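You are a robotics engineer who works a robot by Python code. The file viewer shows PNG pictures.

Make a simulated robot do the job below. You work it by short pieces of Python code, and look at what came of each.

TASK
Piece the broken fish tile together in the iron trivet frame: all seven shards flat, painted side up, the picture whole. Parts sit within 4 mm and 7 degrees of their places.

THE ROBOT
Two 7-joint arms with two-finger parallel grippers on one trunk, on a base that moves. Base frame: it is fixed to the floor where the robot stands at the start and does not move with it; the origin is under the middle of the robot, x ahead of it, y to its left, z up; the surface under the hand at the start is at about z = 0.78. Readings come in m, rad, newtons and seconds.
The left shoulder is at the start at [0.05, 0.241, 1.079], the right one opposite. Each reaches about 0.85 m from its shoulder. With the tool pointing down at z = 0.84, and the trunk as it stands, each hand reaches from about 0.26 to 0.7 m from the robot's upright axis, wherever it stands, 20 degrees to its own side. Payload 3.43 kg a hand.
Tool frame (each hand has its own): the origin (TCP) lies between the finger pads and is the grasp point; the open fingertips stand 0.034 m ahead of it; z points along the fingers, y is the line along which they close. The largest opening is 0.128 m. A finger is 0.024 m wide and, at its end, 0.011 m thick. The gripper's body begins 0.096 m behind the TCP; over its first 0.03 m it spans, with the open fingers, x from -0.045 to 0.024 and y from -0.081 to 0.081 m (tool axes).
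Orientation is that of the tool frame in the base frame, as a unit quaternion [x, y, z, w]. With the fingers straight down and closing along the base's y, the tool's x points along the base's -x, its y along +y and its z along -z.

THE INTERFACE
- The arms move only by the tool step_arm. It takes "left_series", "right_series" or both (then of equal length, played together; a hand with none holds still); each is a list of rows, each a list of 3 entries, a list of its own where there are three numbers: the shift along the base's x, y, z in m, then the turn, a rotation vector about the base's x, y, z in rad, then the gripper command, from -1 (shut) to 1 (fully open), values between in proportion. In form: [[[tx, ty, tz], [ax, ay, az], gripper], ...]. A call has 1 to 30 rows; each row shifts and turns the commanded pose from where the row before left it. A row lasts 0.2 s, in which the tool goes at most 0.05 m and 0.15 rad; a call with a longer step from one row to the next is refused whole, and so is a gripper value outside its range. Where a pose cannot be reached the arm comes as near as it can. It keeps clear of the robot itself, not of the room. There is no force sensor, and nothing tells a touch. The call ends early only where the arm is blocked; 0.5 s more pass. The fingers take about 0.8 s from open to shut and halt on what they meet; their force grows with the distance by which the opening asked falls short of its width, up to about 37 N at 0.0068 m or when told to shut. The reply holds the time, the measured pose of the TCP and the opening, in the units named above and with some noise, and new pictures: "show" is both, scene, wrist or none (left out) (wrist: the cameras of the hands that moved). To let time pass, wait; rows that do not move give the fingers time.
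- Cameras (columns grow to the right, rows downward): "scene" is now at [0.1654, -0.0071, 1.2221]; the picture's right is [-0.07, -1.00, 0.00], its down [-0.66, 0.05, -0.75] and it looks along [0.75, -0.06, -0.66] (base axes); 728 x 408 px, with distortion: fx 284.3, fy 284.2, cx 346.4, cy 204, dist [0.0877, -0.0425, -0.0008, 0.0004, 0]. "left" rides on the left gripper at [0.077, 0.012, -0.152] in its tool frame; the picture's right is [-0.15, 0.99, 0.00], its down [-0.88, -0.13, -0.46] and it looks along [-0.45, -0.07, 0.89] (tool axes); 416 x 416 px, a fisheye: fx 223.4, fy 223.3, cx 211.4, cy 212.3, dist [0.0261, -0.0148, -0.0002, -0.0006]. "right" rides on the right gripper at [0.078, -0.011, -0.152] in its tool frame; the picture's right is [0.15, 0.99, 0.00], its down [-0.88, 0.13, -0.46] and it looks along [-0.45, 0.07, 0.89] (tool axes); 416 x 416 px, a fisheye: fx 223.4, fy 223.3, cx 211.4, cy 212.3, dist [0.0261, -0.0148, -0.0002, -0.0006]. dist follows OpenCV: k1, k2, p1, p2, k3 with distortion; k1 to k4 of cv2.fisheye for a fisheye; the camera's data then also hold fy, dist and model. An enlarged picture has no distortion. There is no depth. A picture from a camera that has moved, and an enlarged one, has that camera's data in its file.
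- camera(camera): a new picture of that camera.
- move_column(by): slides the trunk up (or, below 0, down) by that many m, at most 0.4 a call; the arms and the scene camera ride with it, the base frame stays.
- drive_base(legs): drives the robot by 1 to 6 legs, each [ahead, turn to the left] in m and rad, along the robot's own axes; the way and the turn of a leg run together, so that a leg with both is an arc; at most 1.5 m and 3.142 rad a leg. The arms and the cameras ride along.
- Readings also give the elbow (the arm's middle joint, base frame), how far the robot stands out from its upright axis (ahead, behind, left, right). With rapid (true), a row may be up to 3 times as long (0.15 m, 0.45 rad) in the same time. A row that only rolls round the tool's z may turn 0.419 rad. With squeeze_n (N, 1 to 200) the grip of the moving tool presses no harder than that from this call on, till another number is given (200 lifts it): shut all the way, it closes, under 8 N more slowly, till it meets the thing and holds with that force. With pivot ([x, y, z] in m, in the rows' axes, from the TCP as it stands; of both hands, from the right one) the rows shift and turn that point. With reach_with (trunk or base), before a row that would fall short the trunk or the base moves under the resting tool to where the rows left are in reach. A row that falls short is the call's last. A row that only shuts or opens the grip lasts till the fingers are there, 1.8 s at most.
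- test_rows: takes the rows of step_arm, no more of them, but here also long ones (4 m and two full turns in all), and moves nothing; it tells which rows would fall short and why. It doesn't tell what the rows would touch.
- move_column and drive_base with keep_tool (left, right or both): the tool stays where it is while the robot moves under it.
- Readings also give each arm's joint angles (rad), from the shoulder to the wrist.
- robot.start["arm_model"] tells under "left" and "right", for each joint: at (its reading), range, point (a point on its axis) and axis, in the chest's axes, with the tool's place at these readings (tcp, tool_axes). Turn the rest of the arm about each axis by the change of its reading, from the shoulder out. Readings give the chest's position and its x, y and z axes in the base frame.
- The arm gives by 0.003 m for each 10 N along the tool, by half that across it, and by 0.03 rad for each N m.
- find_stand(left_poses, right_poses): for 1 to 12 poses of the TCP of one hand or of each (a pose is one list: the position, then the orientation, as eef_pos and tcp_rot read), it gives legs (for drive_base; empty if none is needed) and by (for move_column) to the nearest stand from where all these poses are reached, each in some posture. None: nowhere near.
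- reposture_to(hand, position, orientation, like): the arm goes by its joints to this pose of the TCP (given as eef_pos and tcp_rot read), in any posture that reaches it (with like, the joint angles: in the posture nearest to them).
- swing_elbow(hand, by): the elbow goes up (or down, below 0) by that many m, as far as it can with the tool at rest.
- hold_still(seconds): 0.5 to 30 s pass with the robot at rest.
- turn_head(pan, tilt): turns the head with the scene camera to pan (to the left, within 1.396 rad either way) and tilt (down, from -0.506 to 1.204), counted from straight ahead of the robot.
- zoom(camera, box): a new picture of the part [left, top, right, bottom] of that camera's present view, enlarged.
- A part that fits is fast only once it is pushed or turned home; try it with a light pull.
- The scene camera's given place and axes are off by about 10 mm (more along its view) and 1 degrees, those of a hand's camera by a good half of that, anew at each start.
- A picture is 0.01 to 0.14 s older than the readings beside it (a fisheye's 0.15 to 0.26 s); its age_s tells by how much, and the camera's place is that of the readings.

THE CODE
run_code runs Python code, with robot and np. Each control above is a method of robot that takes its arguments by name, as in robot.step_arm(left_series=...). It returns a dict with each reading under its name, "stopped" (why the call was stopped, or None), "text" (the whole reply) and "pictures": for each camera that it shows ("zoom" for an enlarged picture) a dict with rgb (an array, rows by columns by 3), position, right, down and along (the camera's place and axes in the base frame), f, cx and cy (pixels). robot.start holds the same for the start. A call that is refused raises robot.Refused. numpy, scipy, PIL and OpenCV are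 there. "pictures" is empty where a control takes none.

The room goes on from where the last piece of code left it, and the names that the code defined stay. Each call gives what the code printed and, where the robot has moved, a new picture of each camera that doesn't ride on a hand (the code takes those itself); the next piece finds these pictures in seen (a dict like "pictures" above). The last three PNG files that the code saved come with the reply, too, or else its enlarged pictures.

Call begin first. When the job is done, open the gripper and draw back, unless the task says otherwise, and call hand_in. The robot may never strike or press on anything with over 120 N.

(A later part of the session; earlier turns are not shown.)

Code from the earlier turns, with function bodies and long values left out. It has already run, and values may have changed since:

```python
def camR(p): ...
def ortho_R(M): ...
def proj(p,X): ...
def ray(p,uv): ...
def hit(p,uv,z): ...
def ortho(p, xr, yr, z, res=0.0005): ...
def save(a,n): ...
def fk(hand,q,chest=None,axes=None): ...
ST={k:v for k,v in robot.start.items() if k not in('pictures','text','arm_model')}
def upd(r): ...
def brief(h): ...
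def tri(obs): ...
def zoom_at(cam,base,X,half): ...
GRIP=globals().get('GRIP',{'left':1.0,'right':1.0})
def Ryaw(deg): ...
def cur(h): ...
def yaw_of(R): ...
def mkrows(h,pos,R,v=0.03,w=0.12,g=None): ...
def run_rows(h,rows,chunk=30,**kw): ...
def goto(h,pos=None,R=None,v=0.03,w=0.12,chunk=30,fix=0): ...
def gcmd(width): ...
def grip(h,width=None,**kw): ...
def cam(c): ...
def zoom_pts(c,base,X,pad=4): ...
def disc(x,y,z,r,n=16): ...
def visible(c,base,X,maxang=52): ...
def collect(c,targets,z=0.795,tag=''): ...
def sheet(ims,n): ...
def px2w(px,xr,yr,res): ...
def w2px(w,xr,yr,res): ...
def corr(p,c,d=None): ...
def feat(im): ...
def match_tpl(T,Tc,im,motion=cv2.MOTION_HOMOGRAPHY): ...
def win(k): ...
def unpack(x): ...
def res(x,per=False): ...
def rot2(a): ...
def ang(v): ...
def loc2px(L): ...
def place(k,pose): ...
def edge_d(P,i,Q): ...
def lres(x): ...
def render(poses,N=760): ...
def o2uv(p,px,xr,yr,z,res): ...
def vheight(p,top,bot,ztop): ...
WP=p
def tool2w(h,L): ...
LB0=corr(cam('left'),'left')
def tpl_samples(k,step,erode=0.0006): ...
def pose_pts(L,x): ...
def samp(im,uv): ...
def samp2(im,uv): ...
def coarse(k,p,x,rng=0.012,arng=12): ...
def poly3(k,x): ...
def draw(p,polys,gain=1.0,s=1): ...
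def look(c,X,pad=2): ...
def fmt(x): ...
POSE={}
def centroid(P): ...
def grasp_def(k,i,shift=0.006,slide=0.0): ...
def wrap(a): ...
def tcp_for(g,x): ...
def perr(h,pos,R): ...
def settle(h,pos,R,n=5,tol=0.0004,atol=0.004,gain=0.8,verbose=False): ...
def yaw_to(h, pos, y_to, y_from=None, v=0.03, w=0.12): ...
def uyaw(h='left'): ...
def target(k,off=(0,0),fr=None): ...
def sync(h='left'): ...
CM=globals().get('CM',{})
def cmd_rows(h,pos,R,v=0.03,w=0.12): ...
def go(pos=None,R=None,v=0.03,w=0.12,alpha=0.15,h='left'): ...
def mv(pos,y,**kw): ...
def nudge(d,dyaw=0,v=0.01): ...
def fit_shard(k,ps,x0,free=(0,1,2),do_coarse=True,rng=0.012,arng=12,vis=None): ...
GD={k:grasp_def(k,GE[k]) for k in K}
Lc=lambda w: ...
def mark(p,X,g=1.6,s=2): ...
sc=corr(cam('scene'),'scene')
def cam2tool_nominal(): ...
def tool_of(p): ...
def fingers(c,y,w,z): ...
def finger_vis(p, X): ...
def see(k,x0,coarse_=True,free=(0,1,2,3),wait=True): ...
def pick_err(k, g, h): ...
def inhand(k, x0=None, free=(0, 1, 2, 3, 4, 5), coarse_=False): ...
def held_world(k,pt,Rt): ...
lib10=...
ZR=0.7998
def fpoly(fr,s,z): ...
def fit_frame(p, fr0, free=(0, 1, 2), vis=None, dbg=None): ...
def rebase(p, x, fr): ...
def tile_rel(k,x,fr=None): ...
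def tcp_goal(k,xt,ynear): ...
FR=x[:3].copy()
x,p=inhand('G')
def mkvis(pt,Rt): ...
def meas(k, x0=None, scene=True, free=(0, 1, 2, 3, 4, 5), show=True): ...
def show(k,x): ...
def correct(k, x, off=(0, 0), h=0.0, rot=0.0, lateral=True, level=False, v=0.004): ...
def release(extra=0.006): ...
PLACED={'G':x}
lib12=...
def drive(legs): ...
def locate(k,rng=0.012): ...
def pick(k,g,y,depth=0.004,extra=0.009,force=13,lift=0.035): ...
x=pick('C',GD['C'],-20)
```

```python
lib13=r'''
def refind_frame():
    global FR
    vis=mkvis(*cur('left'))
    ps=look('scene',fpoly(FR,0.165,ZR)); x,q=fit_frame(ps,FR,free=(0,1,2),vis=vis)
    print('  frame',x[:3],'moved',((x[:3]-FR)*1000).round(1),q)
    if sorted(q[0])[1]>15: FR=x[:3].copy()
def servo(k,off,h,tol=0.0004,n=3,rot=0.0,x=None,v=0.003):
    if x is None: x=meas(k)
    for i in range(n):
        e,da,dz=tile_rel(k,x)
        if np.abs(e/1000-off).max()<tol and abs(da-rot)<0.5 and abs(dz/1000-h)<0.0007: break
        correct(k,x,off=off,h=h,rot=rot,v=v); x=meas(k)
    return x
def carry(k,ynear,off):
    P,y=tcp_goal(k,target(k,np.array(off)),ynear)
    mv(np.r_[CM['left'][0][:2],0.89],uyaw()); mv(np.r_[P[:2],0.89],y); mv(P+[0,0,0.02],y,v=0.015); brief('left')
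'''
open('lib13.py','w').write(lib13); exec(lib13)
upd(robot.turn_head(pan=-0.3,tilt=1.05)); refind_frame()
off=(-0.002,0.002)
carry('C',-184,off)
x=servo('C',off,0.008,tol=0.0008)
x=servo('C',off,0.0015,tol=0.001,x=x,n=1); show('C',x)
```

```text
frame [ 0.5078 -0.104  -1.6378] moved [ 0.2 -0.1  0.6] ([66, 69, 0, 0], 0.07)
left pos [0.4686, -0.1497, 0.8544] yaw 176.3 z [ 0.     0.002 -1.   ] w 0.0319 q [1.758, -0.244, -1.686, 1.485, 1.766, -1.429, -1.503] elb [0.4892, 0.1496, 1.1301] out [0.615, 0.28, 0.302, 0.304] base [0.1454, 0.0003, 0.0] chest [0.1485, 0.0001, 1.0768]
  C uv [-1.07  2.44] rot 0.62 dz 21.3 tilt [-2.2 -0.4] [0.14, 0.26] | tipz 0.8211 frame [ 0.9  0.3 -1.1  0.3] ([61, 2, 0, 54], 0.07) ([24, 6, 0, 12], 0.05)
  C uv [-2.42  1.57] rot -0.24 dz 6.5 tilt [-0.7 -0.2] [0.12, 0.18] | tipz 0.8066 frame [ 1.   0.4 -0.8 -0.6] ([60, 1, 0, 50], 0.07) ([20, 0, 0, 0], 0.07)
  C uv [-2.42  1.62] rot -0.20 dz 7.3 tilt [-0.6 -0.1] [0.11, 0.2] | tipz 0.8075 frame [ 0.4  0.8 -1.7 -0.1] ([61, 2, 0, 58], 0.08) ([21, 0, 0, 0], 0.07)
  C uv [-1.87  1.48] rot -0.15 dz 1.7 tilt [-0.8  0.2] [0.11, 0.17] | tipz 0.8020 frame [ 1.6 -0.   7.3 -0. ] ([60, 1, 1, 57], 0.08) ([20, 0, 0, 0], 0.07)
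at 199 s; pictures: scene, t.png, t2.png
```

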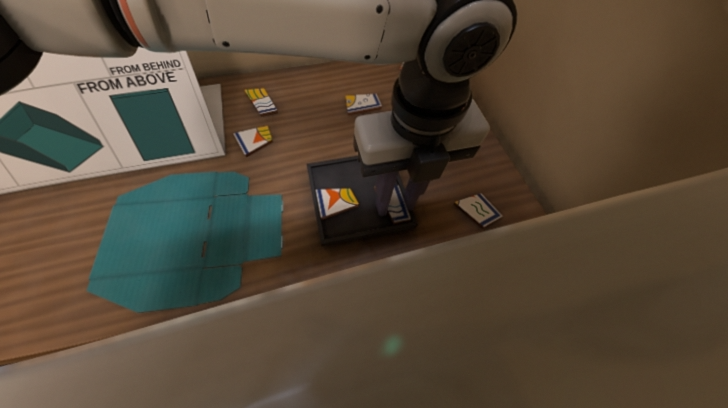

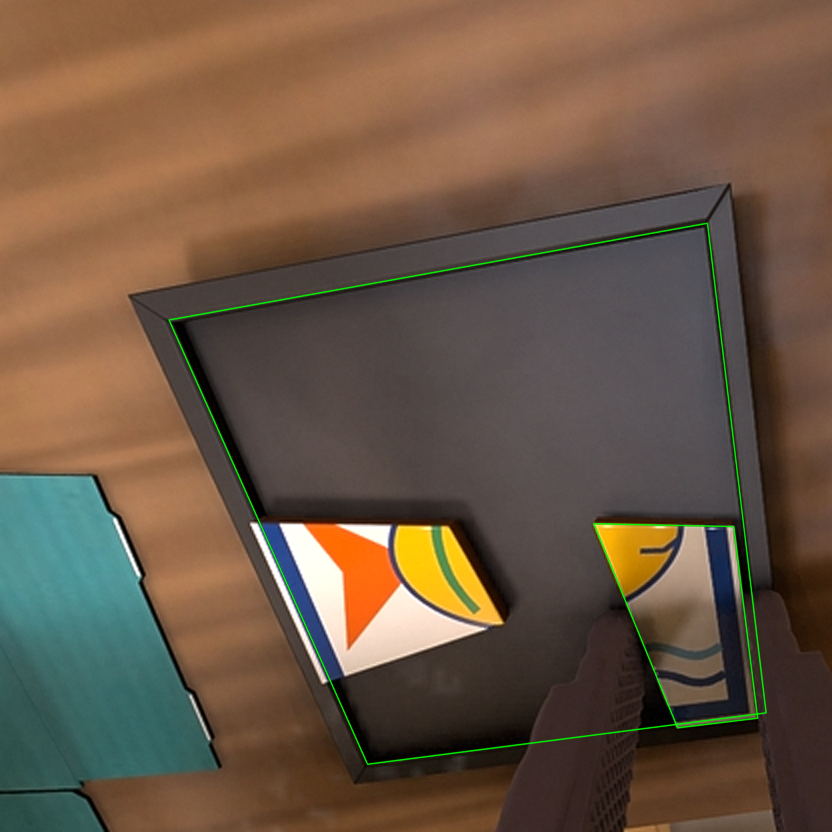

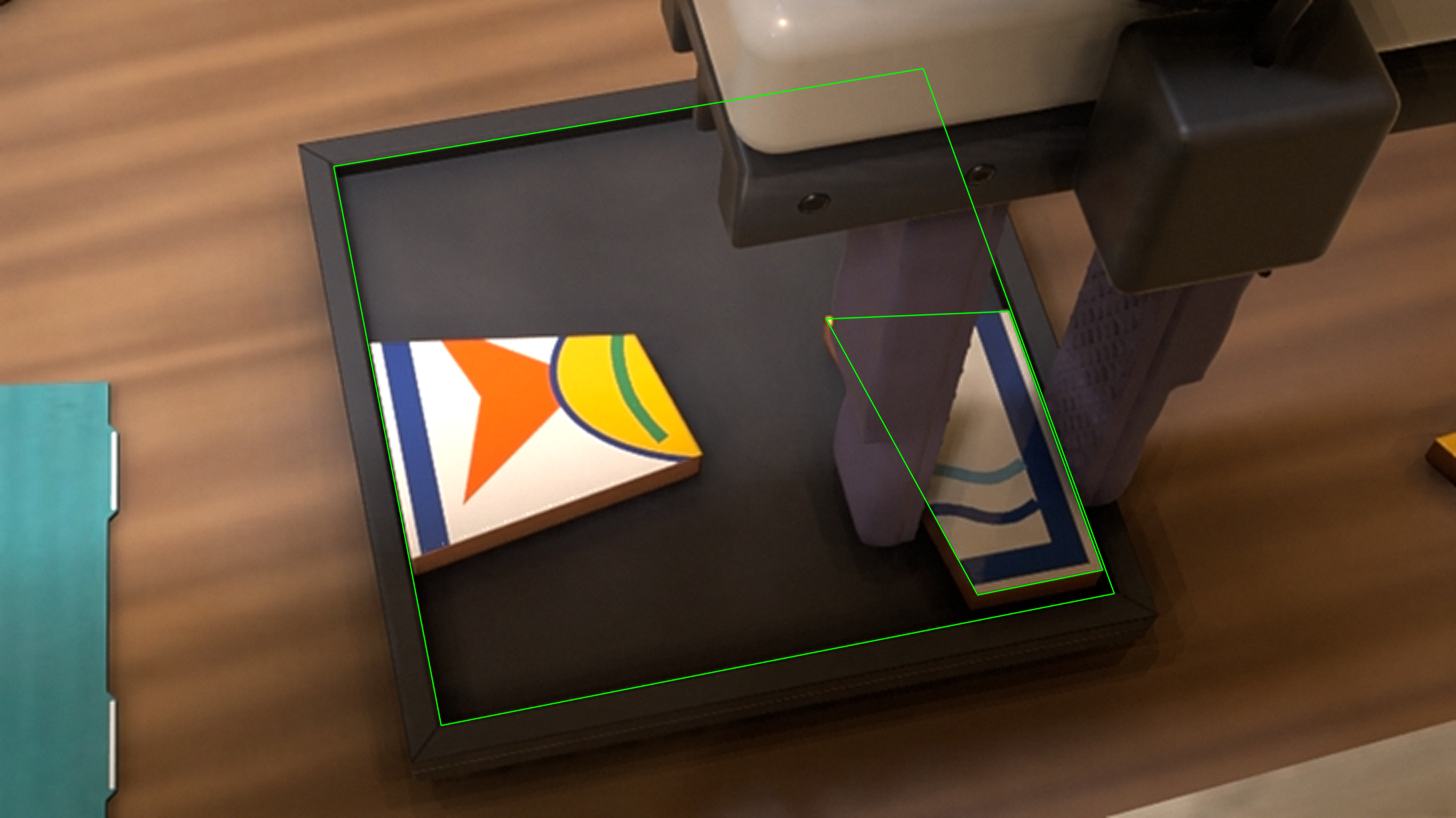

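```python
lib10=lib10.replace("if not(o[0]>1.45*o[2] and o[0]>1.15*o[1] and i_[0]<1.4*i_[2] and f[-3:].mean()>f[:3].mean()+10): continue","if not(o[0]>1.3*o[2] and o[0]>1.12*o[1] and o[0]/o[2]>1.12*i_[0]/i_[2] and f[-3:].mean()>1.6*max(f[:3].mean(),5) and o[0]>1.2*i_[0]): continue")
open('lib10.py','w').write(lib10); exec(lib10)
x=meas('C')
x=servo('C',(0.0003,-0.0005),0.001,x=x,n=3,v=0.0015); show('C',x)
```

```text
C uv [-1.78  1.58] rot 0.24 dz 1.1 tilt [-0.3  0.4] [0.11, 0.18] | tipz 0.8019 frame [ 1.7 -0.2 -2.5 -0. ] ([32, 0, 23, 57], 0.09) ([20, 7, 0, 0], 0.05)
  C uv [ 0.02 -0.09] rot -0.23 dz 1.0 tilt [-0.7  0.2] [0.11, 0.22] | tipz 0.8018 frame [ 1.1  0.2 -0.5  0.5] ([34, 0, 27, 60], 0.08) ([22, 9, 0, 0], 0.07)
  C uv [ 0.59 -0.76] rot -0.34 dz 1.1 tilt [-0.2  0.2] [0.11, 0.16] | tipz 0.8017 frame [ 1.6  0.5 -1.6  0. ] ([34, 0, 30, 58], 0.09) ([22, 8, 0, 0], 0.06)
at 202 s; pictures: scene, t.png, t2.png
```

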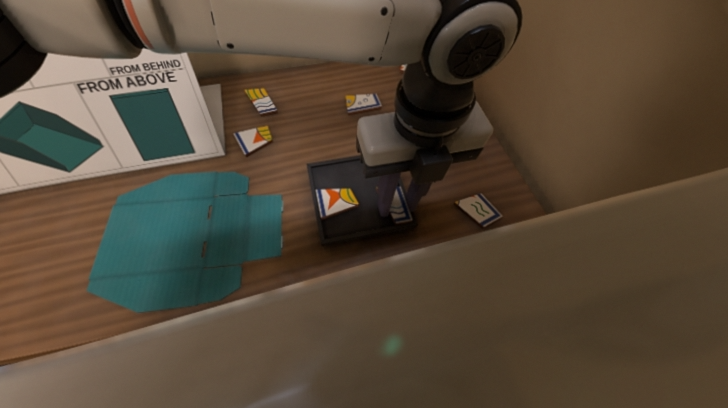

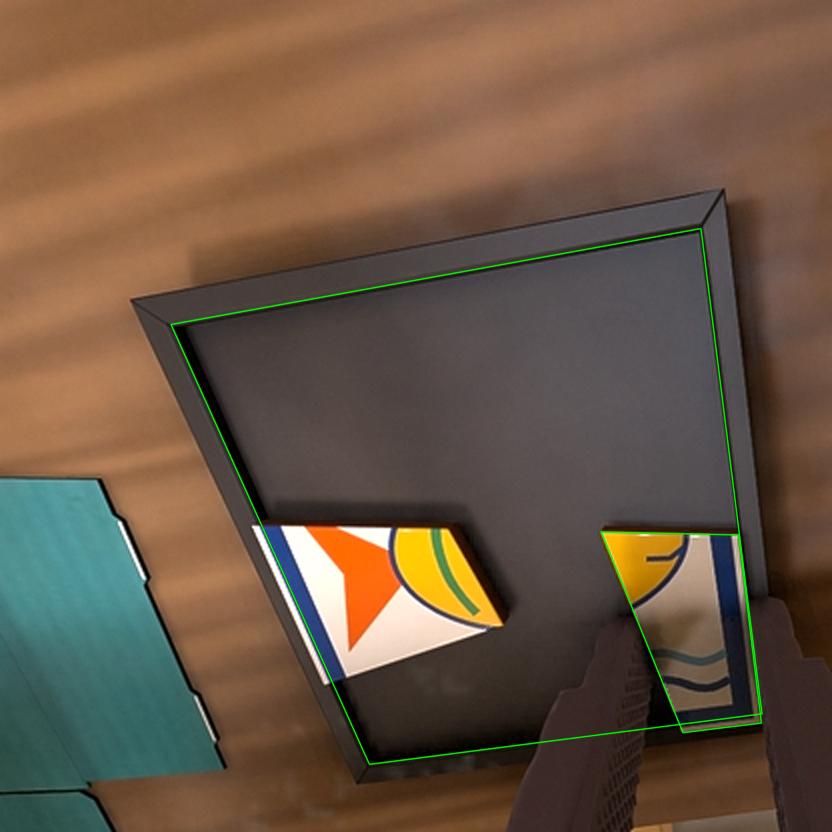

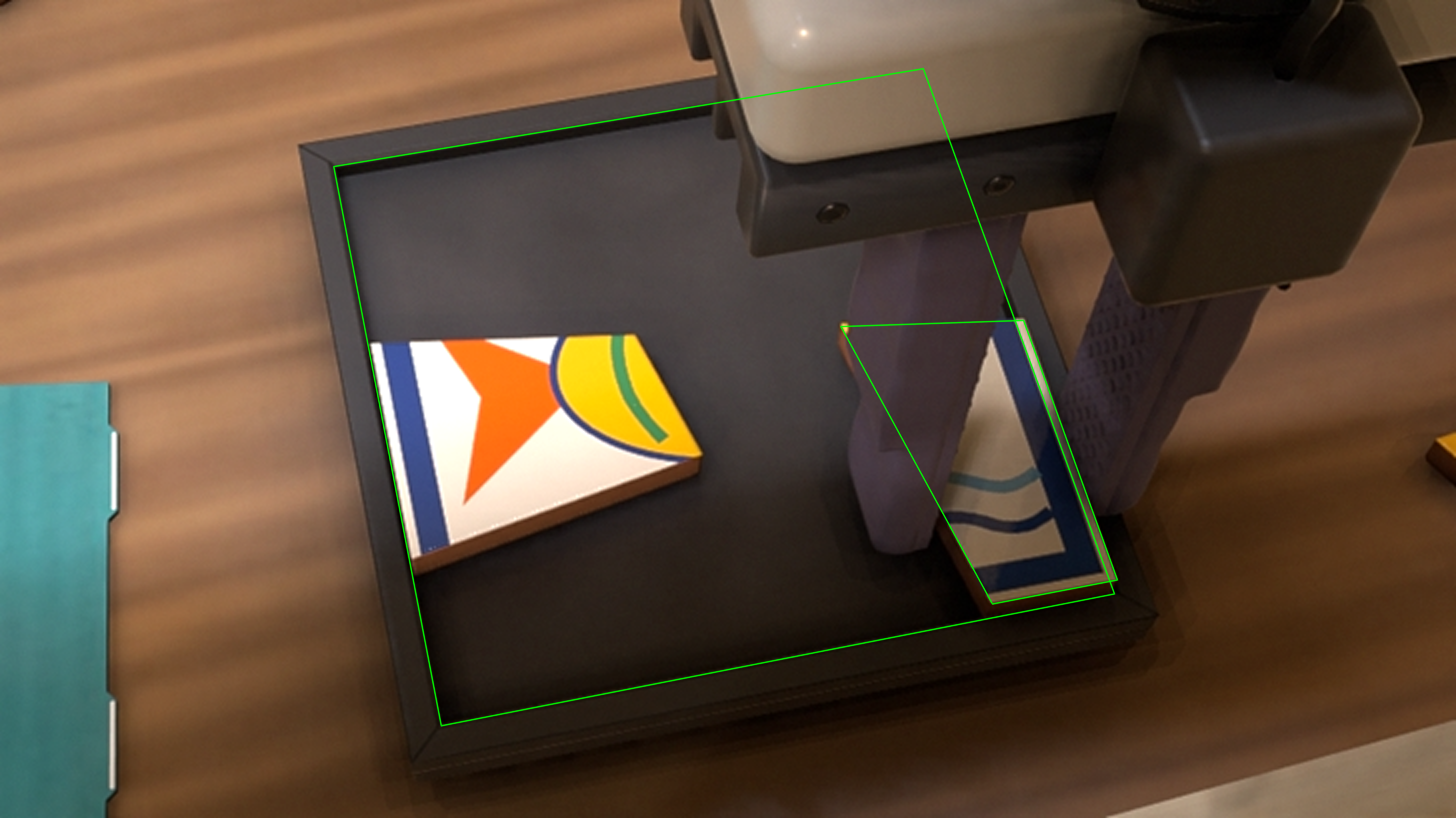

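```python
print(release()); nudge([0,0,0.03],v=0.008); PLACED['C']=meas('C',x)
mv((0.49,-0.1,0.9),-184); PLACED['G']=meas('G',PLACED['G']); PLACED['C']=meas('C',PLACED['C']); show('C',PLACED['C'])
print('hip cover corner',tri([(LB0,(80/2,311/2)),(corr([v for v in [bl0 for bl0 in [None]]][0] or LB0,'left') if False else LB0,(80/2,311/2))]) if False else '')
GRIP['left']=1.0
mv((0.52,0.12,1.0),-90); upd(robot.hold_still(seconds=0.5)); LB2=corr(cam('left'),'left')
mv((0.52,0.30,0.95),-90); upd(robot.hold_still(seconds=0.5)); LB3=corr(cam('left'),'left')
save(np.hstack([draw(LB2,[],1.5,2),draw(LB3,[],1.5,2)]),'t3.png')
```

```text
0.0377
  C uv [ 0.5  -0.41] rot 0.03 dz 0.2 tilt [-0.6 -0.3] [0.09, 0.1] | tipz 0.8329 frame [ 0.9  0.  -3.7  0.3] ([29, 2, 43, 59], 0.1) ([26, 28, 0, 0], 0.05)
  G uv [-0.42 -0.6 ] rot -0.22 dz -0.0 tilt [-0.3 -0. ] [0.08, 0.06] | tipz 0.8652 frame [ 0.7  0.1 -0.1 -0.4] ([11, 30, 7, 46], 0.07) ([39, 49, 0, 0], 0.05)
  C uv [ 0.5  -0.59] rot -0.06 dz 0.1 tilt [-0.2 -0.1] [0.07, 0.06] | tipz 0.8651 frame [ 1.   0.2 -2.  -0.4] ([11, 30, 5, 48], 0.07) ([39, 49, 0, 0], 0.06)
hip cover corner 
  large error [-2.7 -4.1 -1.7] [ 0.   -0.16 -0.16]
at 213 s; pictures: scene, t.png, t2.png, t3.png
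```

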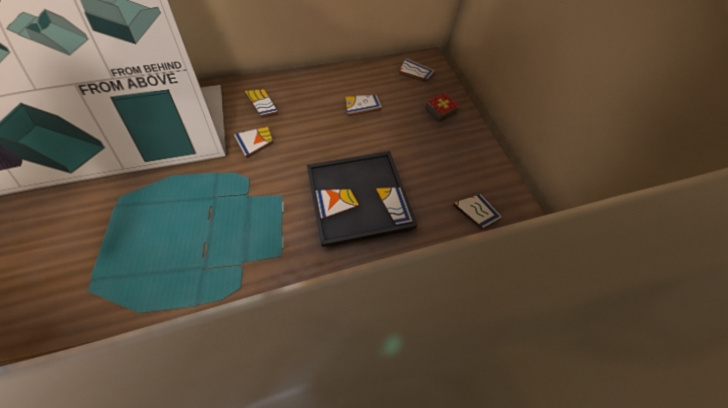

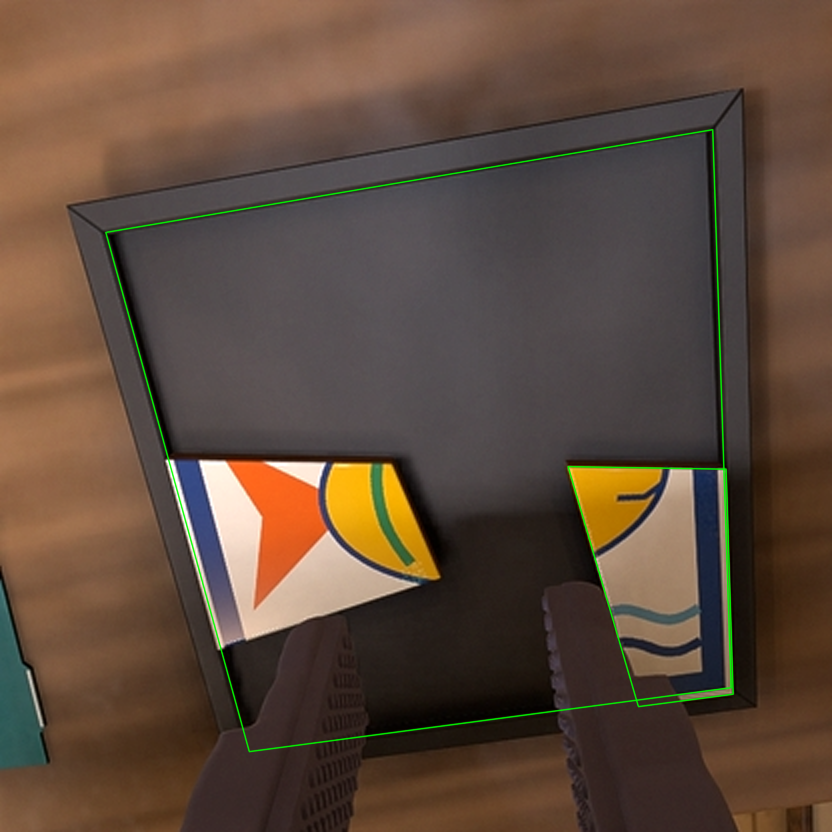

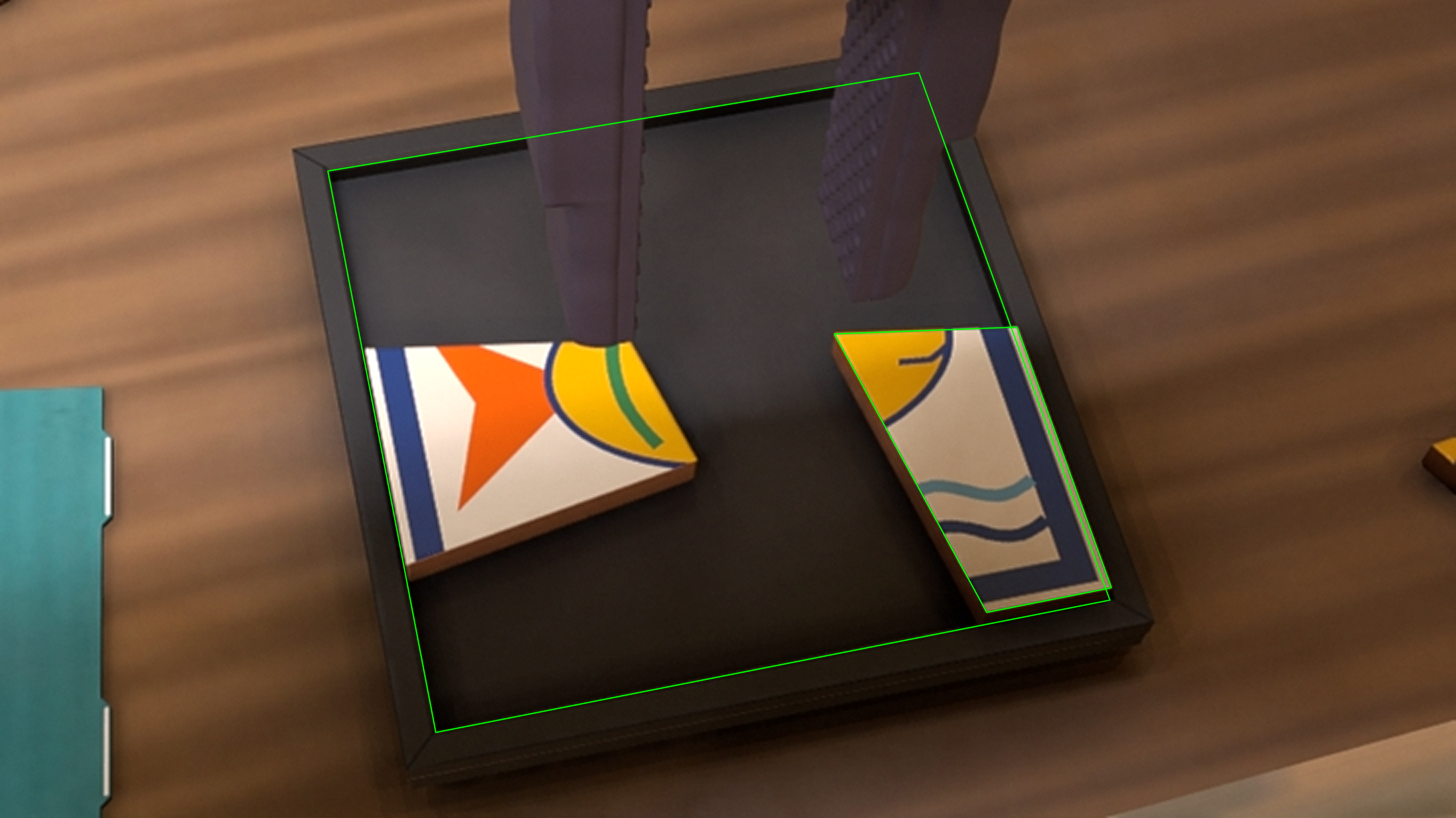

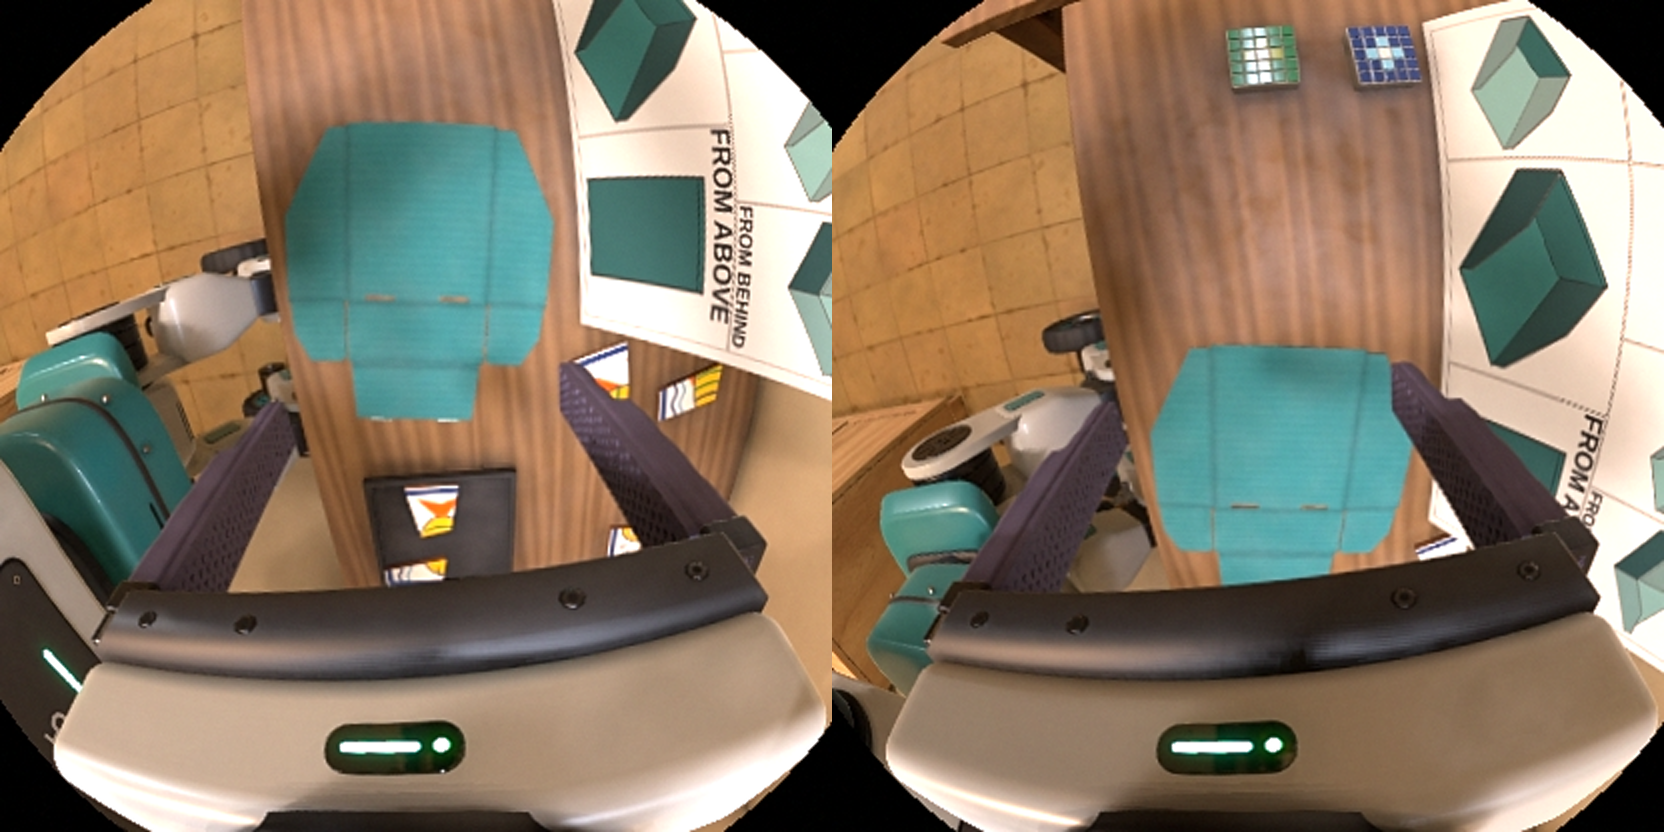

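```python
print('hip cover',tri([(LB2,(108/2,337/2)),(LB3,(143/2,487/2))]),'thigh',tri([(LB2,(175/2,290/2)),(LB3,(200/2,410/2))]))
mv((0.52,0.08,1.0),-90)
drive([[0.04,0]])
drive([[0,-0.3]]); print(ST['chest axes'])
upd(robot.turn_head(pan=-0.2,tilt=0.75))
for k in 'EDAB': locate(k)
sc=cam('scene'); p=corr(zoom_pts('scene',sc,disc(0.8,-0.36,0.82,0.12),0),'scene'); WP3=p; save(draw(p,[],2.0,2),'t.png')
```

```text
hip cover (array([0.1552, 0.1562, 0.721 ]), [np.float64(0.0017), np.float64(0.0017)]) thigh (array([0.163 , 0.1765, 0.5508]), [np.float64(0.0033), np.float64(0.0033)])
left pos [0.5587, 0.0793, 0.9986] yaw -90.2 z [ 0.004  0.001 -1.   ] w 0.1273 q [2.121, 0.485, -1.679, 1.874, 2.077, -1.578, -0.209] elb [0.4814, 0.3682, 1.2233] out [0.615, 0.28, 0.426, 0.306] base [0.1883, 0.0013, 0.001] chest [0.1859, 0.0004, 1.0777]
left pos [0.5655, -0.0347, 0.999] yaw -107.2 z [ 0.004  0.001 -1.   ] w 0.1273 q [2.119, 0.487, -1.679, 1.876, 2.075, -1.578, -0.209] elb [0.5742, 0.2693, 1.2235] out [0.615, 0.28, 0.426, 0.305] base [0.1839, -0.0033, -0.3] chest [0.1865, 0.0009, 1.0789]
[[0.9557, -0.2942, 0.0], [0.2942, 0.9557, 0.0], [0.0, 0.0, 1.0]]
  locate E x 0.7796 y -0.3200 th 37.81 z 0.7881 tilt 0.0 0.0 [0.06] moved [-0.4  0.2 -0.1]
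  locate D x 0.7152 y -0.1776 th 179.13 z 0.7881 tilt 0.0 0.0 [0.04] moved [-0.2  0.  -0.6]
  locate A x 0.7721 y 0.0164 th -86.43 z 0.7881 tilt 0.0 0.0 [0.37] moved [ 0.  -0.1  2.6]
Traceback (most recent call last):
  File "code41", line 7, in <module>
    for k in 'EDAB': locate(k)
                     ~~~~~~^^^
RuntimeError: not found
at 220 s; pictures: scene, bad.png
```

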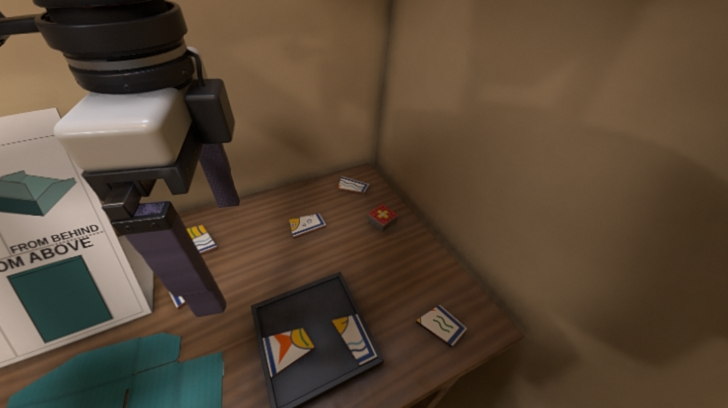

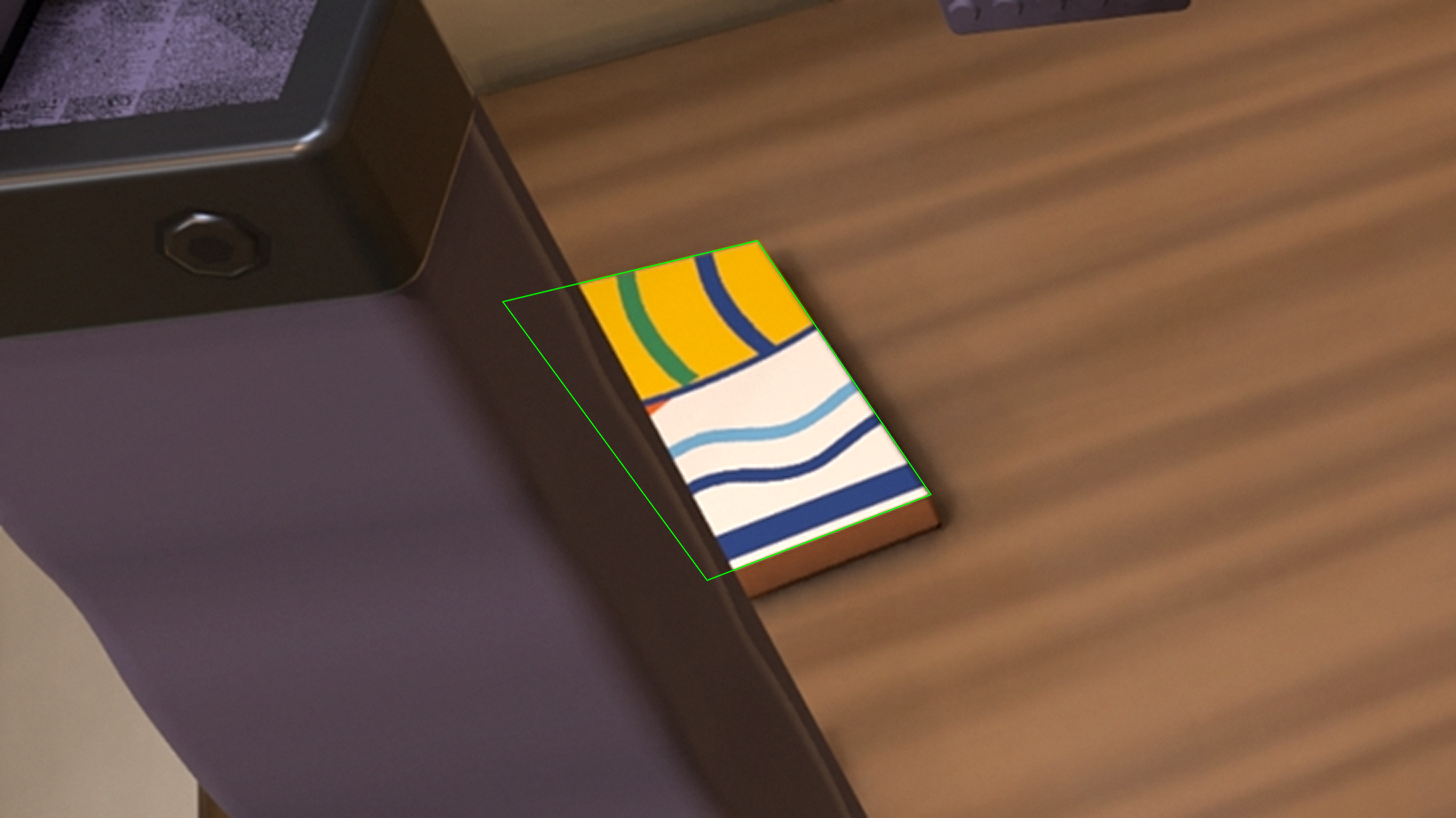

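```python
sc=corr(cam('scene'),'scene'); p=corr(zoom_pts('scene',sc,disc(0.87,-0.43,0.85,0.06),0),'scene'); WP3=p; save(draw(p,[],2.5,1),'t2.png')
upd(robot.turn_head(pan=-0.1,tilt=1.05)); mv((0.66,-0.12,0.98),-91); refind_frame()
GD['D']=grasp_def('D',2)
x=pick('D',GD['D'],-91); brief('left')
```

```text
frame [ 0.5078 -0.1037 -1.6387] moved [ 0.3  0.2 -0.3] ([69, 33, 0, 48], 0.09)
  see x 0.7159 y -0.1780 th 179.26 z 0.7861 tilt 0.0 0.0 [0.09] | d [  1.5   0.5 -21. ] dyaw -0.02 tip above top 24.0 tilt [-0.17  0.09]
  see x 0.7164 y -0.1771 th 179.16 z 0.7866 tilt 0.0 0.0 [0.1] | d [-0.9 -0.3  0.2] dyaw -0.03 tip above top 2.8 tilt [-0.33  0.2 ]
  see x 0.7161 y -0.1770 th 179.14 z 0.7877 tilt 0.0 0.0 [0.1] | d [-0.4  0.8 -1. ] dyaw -0.02 tip above top -3.0 tilt [-0.31  0.2 ]
  see x 0.7161 y -0.1771 th 179.18 z 0.7860 tilt 0.0 0.0 [0.1] | d [ 0.7 -1.2  0.6] dyaw -0.05 tip above top -4.6 tilt [-0.25  0.14]
  see x 0.7158 y -0.1764 th 179.14 z 0.7876 tilt 0.0 0.0 [0.1] | d [ 0.3  0.3 -0.7] dyaw -0.02 tip above top -3.3 tilt [-0.35  0.15]
  width 0.0417 expected 0.0425
  held: tool pos [ 4.5  -0.92 29.03] depth 4.8 tilt in tool [ 0.2 -0.3] ang -90.08 [0.11] w 0.0417 | world x 0.7151 y -0.1772 th 179.09 z 0.7864 tilt 0.0 0.0
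  held: tool pos [ 4.45 -0.93 29.13] depth 4.7 tilt in tool [ 0.3 -0.2] ang -90.10 [0.11] w 0.0417 | world x 0.7157 y -0.1771 th 179.12 z 0.8225 tilt -0.1 0.2
  held: tool pos [ 4.53 -0.91 28.95] depth 4.8 tilt in tool [ 0.1 -0.4] ang -90.11 [0.12] w 0.0417 | world x 0.7156 y -0.1771 th 179.11 z 0.8226 tilt 0.0 0.0
left pos [0.718, -0.1808, 0.8504] yaw -91.0 z [-0.003  0.003 -1.   ] w 0.0417 q [1.716, -0.077, -1.869, 0.838, 1.89, -1.447, -0.419] elb [0.5856, 0.0863, 1.1217] out [0.631, 0.28, 0.295, 0.307] base [0.1839, -0.0033, -0.3] chest [0.1868, 0.0002, 1.0831]
at 238 s; pictures: scene, t2.png, t.png
```

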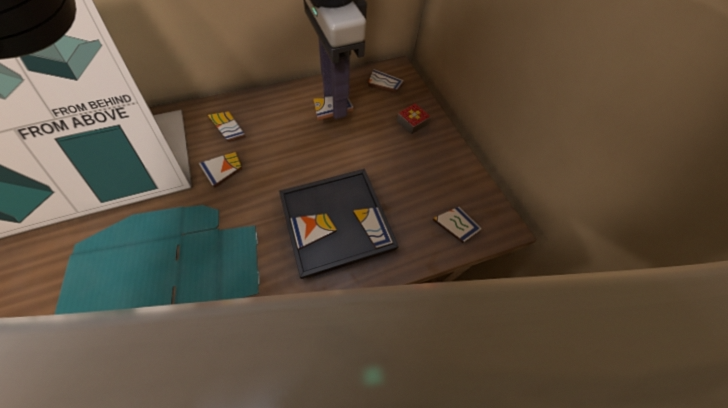

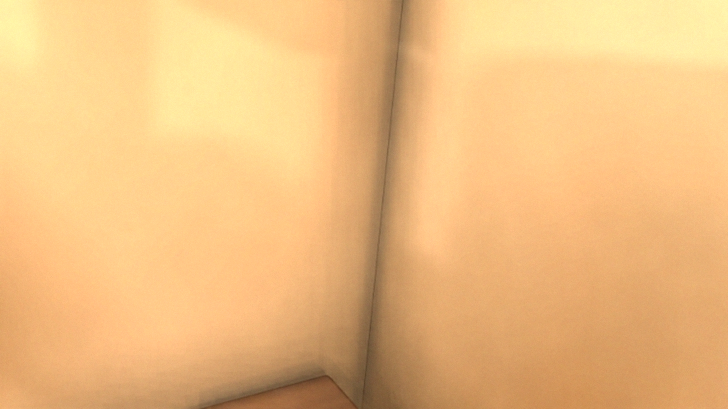

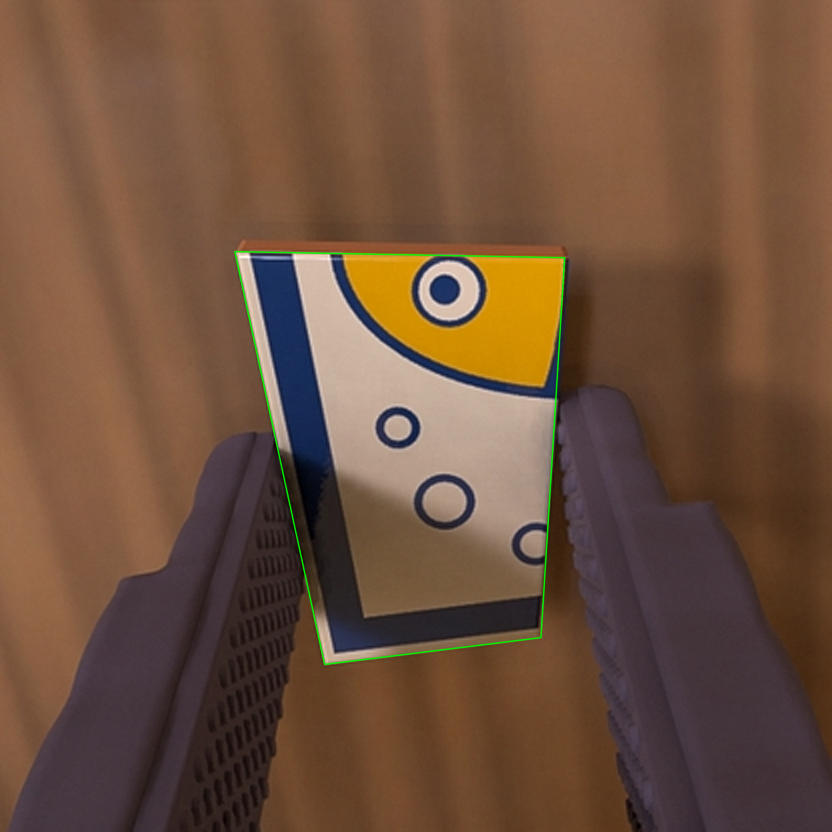

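```python
d1=ray(WP,[(445,160),(448,20)]).mean(0); d2=ray(WP3,[(363,400),(402,10)]); print(np.degrees(np.arctan2(d2[:,1],d2[:,0]))); d2=d2.mean(0)
s=np.linalg.solve(np.c_[d1[:2],-d2[:2]],(WP3['position']-WP['position'])[:2]); print('room corner',WP['position'][:2]+d1[:2]*s[0])
off=(-0.0012,-0.0004)
carry('D',-4,off)
x=servo('D',off,0.0105,tol=0.0005); show('D',x)
```

```text
[-35.4454 -35.4254]
room corner [ 0.8503 -0.4257]
left pos [0.5435, -0.15, 0.8531] yaw -4.0 z [ 0.     0.004 -1.   ] w 0.0417 q [2.03, 0.028, -2.016, 1.684, 2.025, -1.138, 1.676] elb [0.5724, 0.1238, 1.2063] out [0.615, 0.28, 0.301, 0.305] base [0.1839, -0.0033, -0.3] chest [0.1871, 0.0009, 1.078]
  D uv [-0.62 -1.44] rot 0.03 dz 21.3 tilt [0.3 0.1] [0.19, 0.18] | tipz 0.8194 frame [-0.1  0.2 -0.1 -1.1] ([29, 18, 44, 69], 0.06) ([40, 11, 0, 49], 0.1)
  D uv [-0.88 -0.94] rot 0.10 dz 11.6 tilt [0.4 0.1] [0.18, 0.18] | tipz 0.8096 frame [ 0.2 -0.   0.9  0.3] ([29, 9, 45, 69], 0.06) ([53, 18, 0, 49], 0.08)
  D uv [-1.98 -0.87] rot 0.15 dz 11.0 tilt [0.5 0.3] [0.2, 0.18] | tipz 0.8085 frame [ 1.7 -0.2  0.4 -0.6] ([28, 8, 46, 69], 0.07) ([51, 17, 0, 49], 0.1)
  D uv [-1.12  0.07] rot -0.41 dz 10.4 tilt [0.2 0.3] [0.2, 0.19] | tipz 0.8082 frame [-0.2 -0.6  1.  -0.9] ([38, 8, 46, 69], 0.07) ([52, 15, 0, 48], 0.09)
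at 247 s; pictures: scene, t.png, t2.png
```

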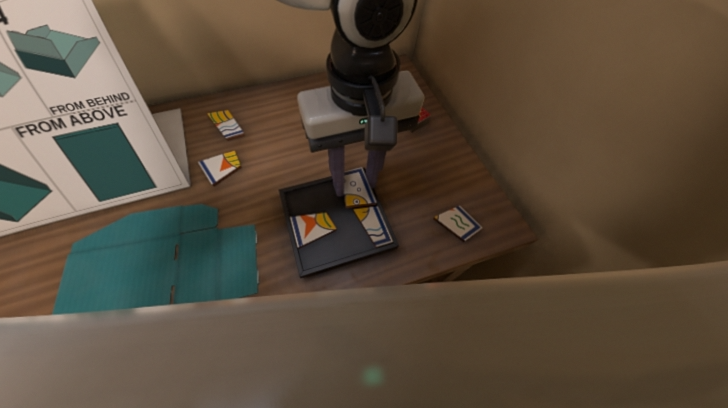

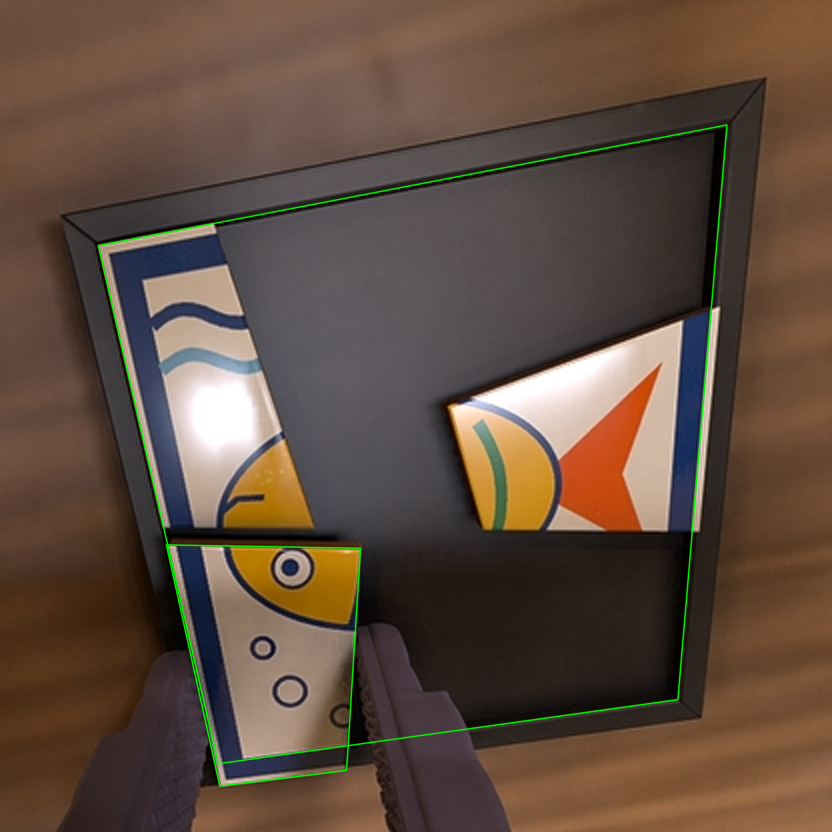

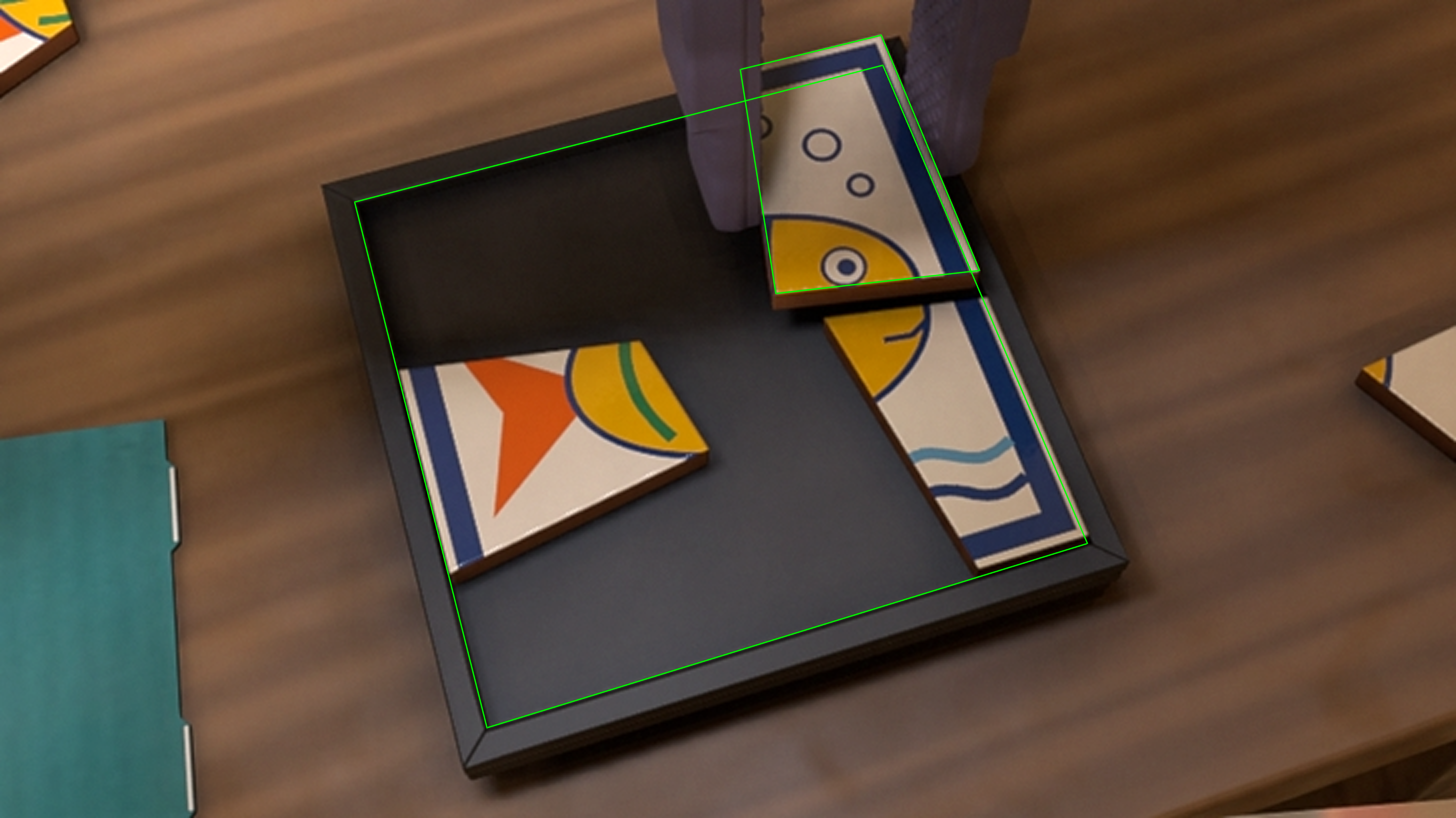

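```python
def step(k,x,off,h,gain=0.7,v=0.002,rot=0.0):
    e,da,dz=tile_rel(k,x); o=e/1000+(np.array(off)-e/1000)*gain
    correct(k,x,off=o,h=h,rot=da+(rot-da)*gain,v=v); return meas(k)
x=step('D',x,(-0.001,-0.0004),0.0062)
x=step('D',x,(-0.001,-0.0004),0.0022)
x=step('D',x,(0.0005,0.0003),0.002,gain=1); show('D',x)
```

```text
D uv [-0.87  0.26] rot 0.08 dz 5.5 tilt [0.1 0.2] [0.19, 0.18] | tipz 0.8038 frame [ 0.5 -0.8  0.9 -0.6] ([36, 7, 46, 69], 0.06) ([39, 18, 0, 48], 0.1)
  D uv [-0.96  0.47] rot 0.05 dz 3.3 tilt [-0.2  0.2] [0.18, 0.2] | tipz 0.8018 frame [ 0.6 -1.1  0.3 -0.1] ([36, 4, 46, 69], 0.07) ([45, 16, 0, 47], 0.08)
  D uv [-0.96  0.34] rot 0.06 dz 3.6 tilt [-0.2  0.3] [0.19, 0.2] | tipz 0.8018 frame [ 0.6 -1.1  0.4 -0. ] ([37, 5, 46, 69], 0.07) ([43, 19, 0, 48], 0.08)
at 251 s; pictures: scene, t.png, t2.png
```

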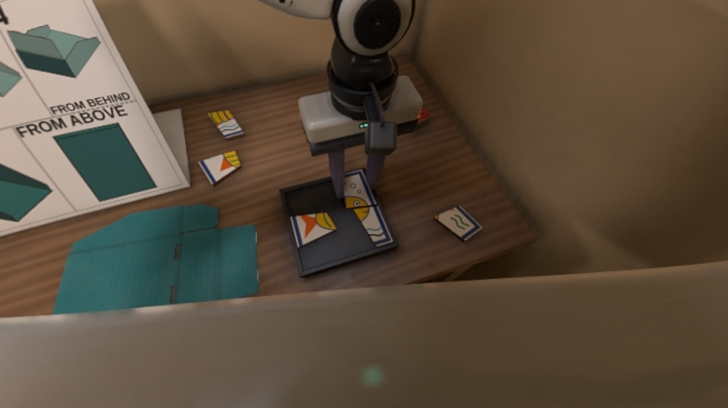

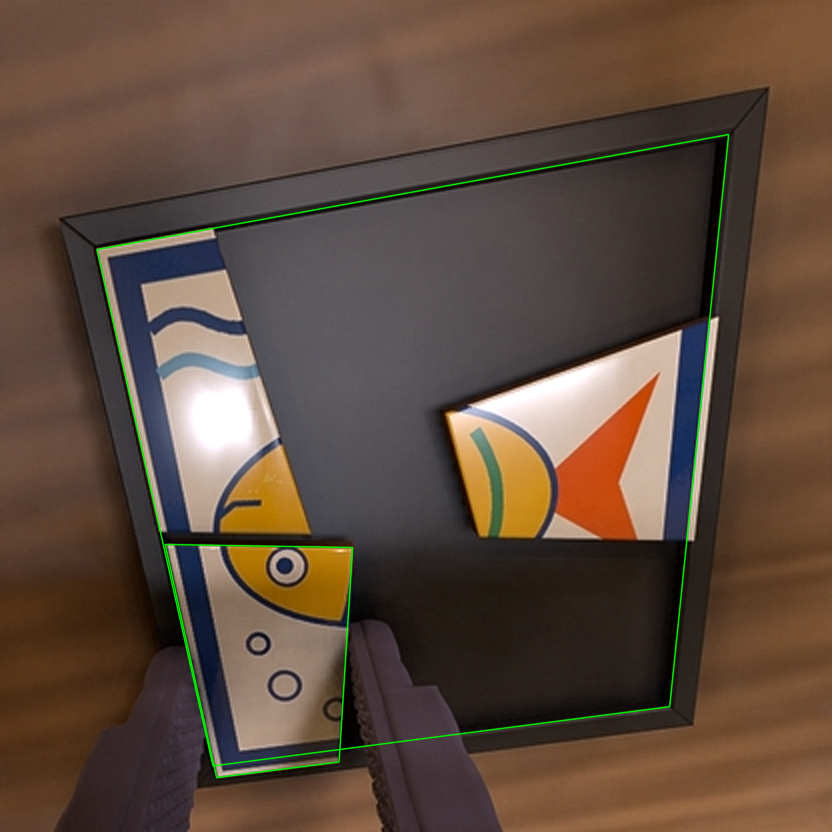

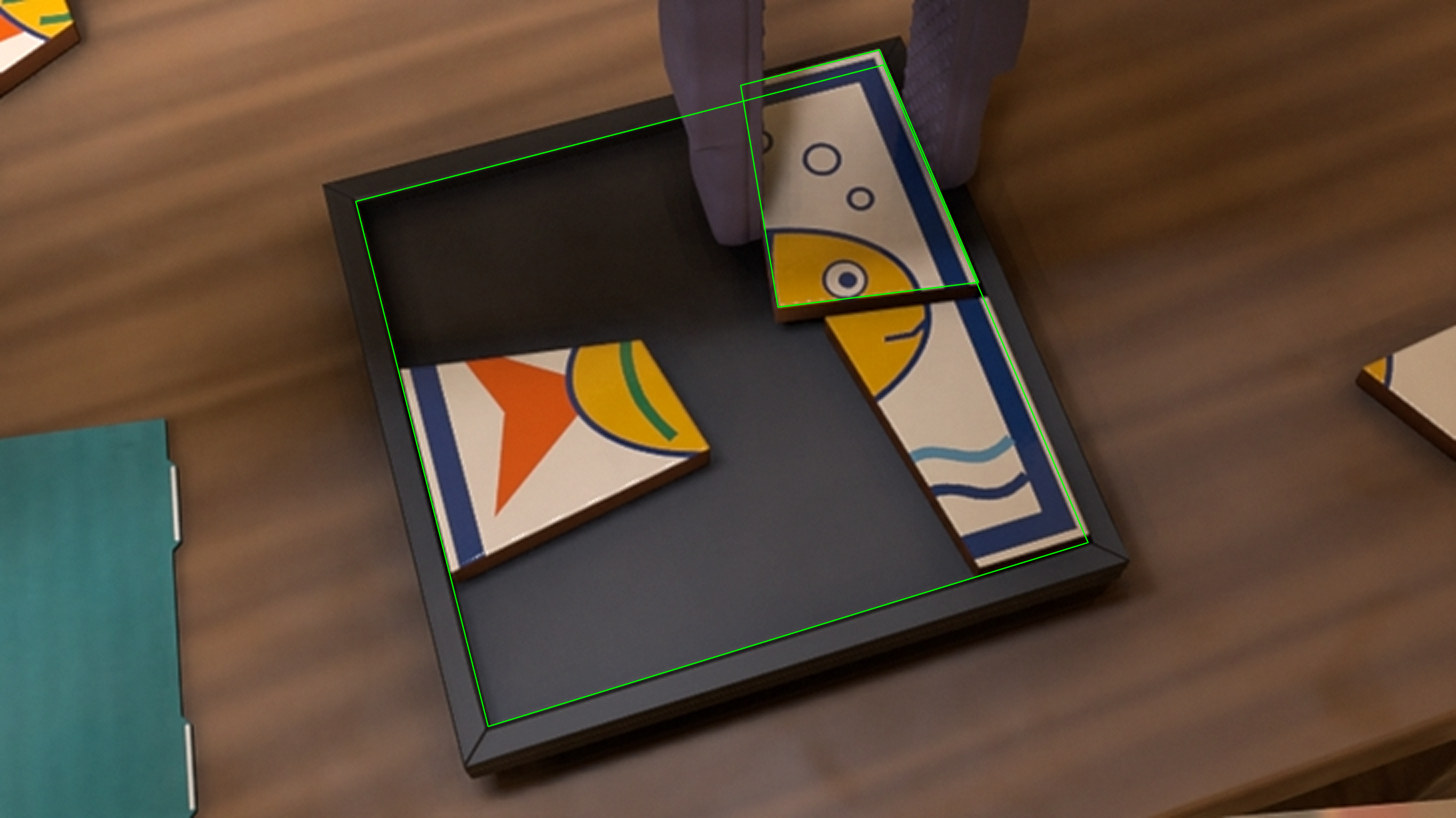

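```python
nudge([0,0,0.0026]); x=meas('D')
x=servo('D',(0.0002,0.0001),0.0037,tol=0.0005,x=x,n=2)
```

```text
D uv [-0.02  0.96] rot 0.07 dz 3.0 tilt [0.  0.1] [0.18, 0.18] | tipz 0.8016 frame [-0.1  0.1  1.  -1.4] ([34, 7, 46, 69], 0.05) ([45, 19, 0, 48], 0.09)
  D uv [ 0.58 -0.54] rot 0.12 dz 3.8 tilt [-0.   0.3] [0.19, 0.19] | tipz 0.8018 frame [ 2.  -0.2  1.2 -0.3] ([43, 7, 45, 69], 0.07) ([47, 17, 0, 47], 0.1)
  D uv [ 0.21 -0.4 ] rot -0.35 dz 3.5 tilt [-0.3  0.3] [0.2, 0.19] | tipz 0.8016 frame [ 1.1 -0.3  0.3 -0. ] ([41, 7, 47, 69], 0.06) ([47, 16, 0, 47], 0.1)
at 254 s; pictures: scene, 799_zoom.png, 801_zoom.png, 803_zoom.png
```

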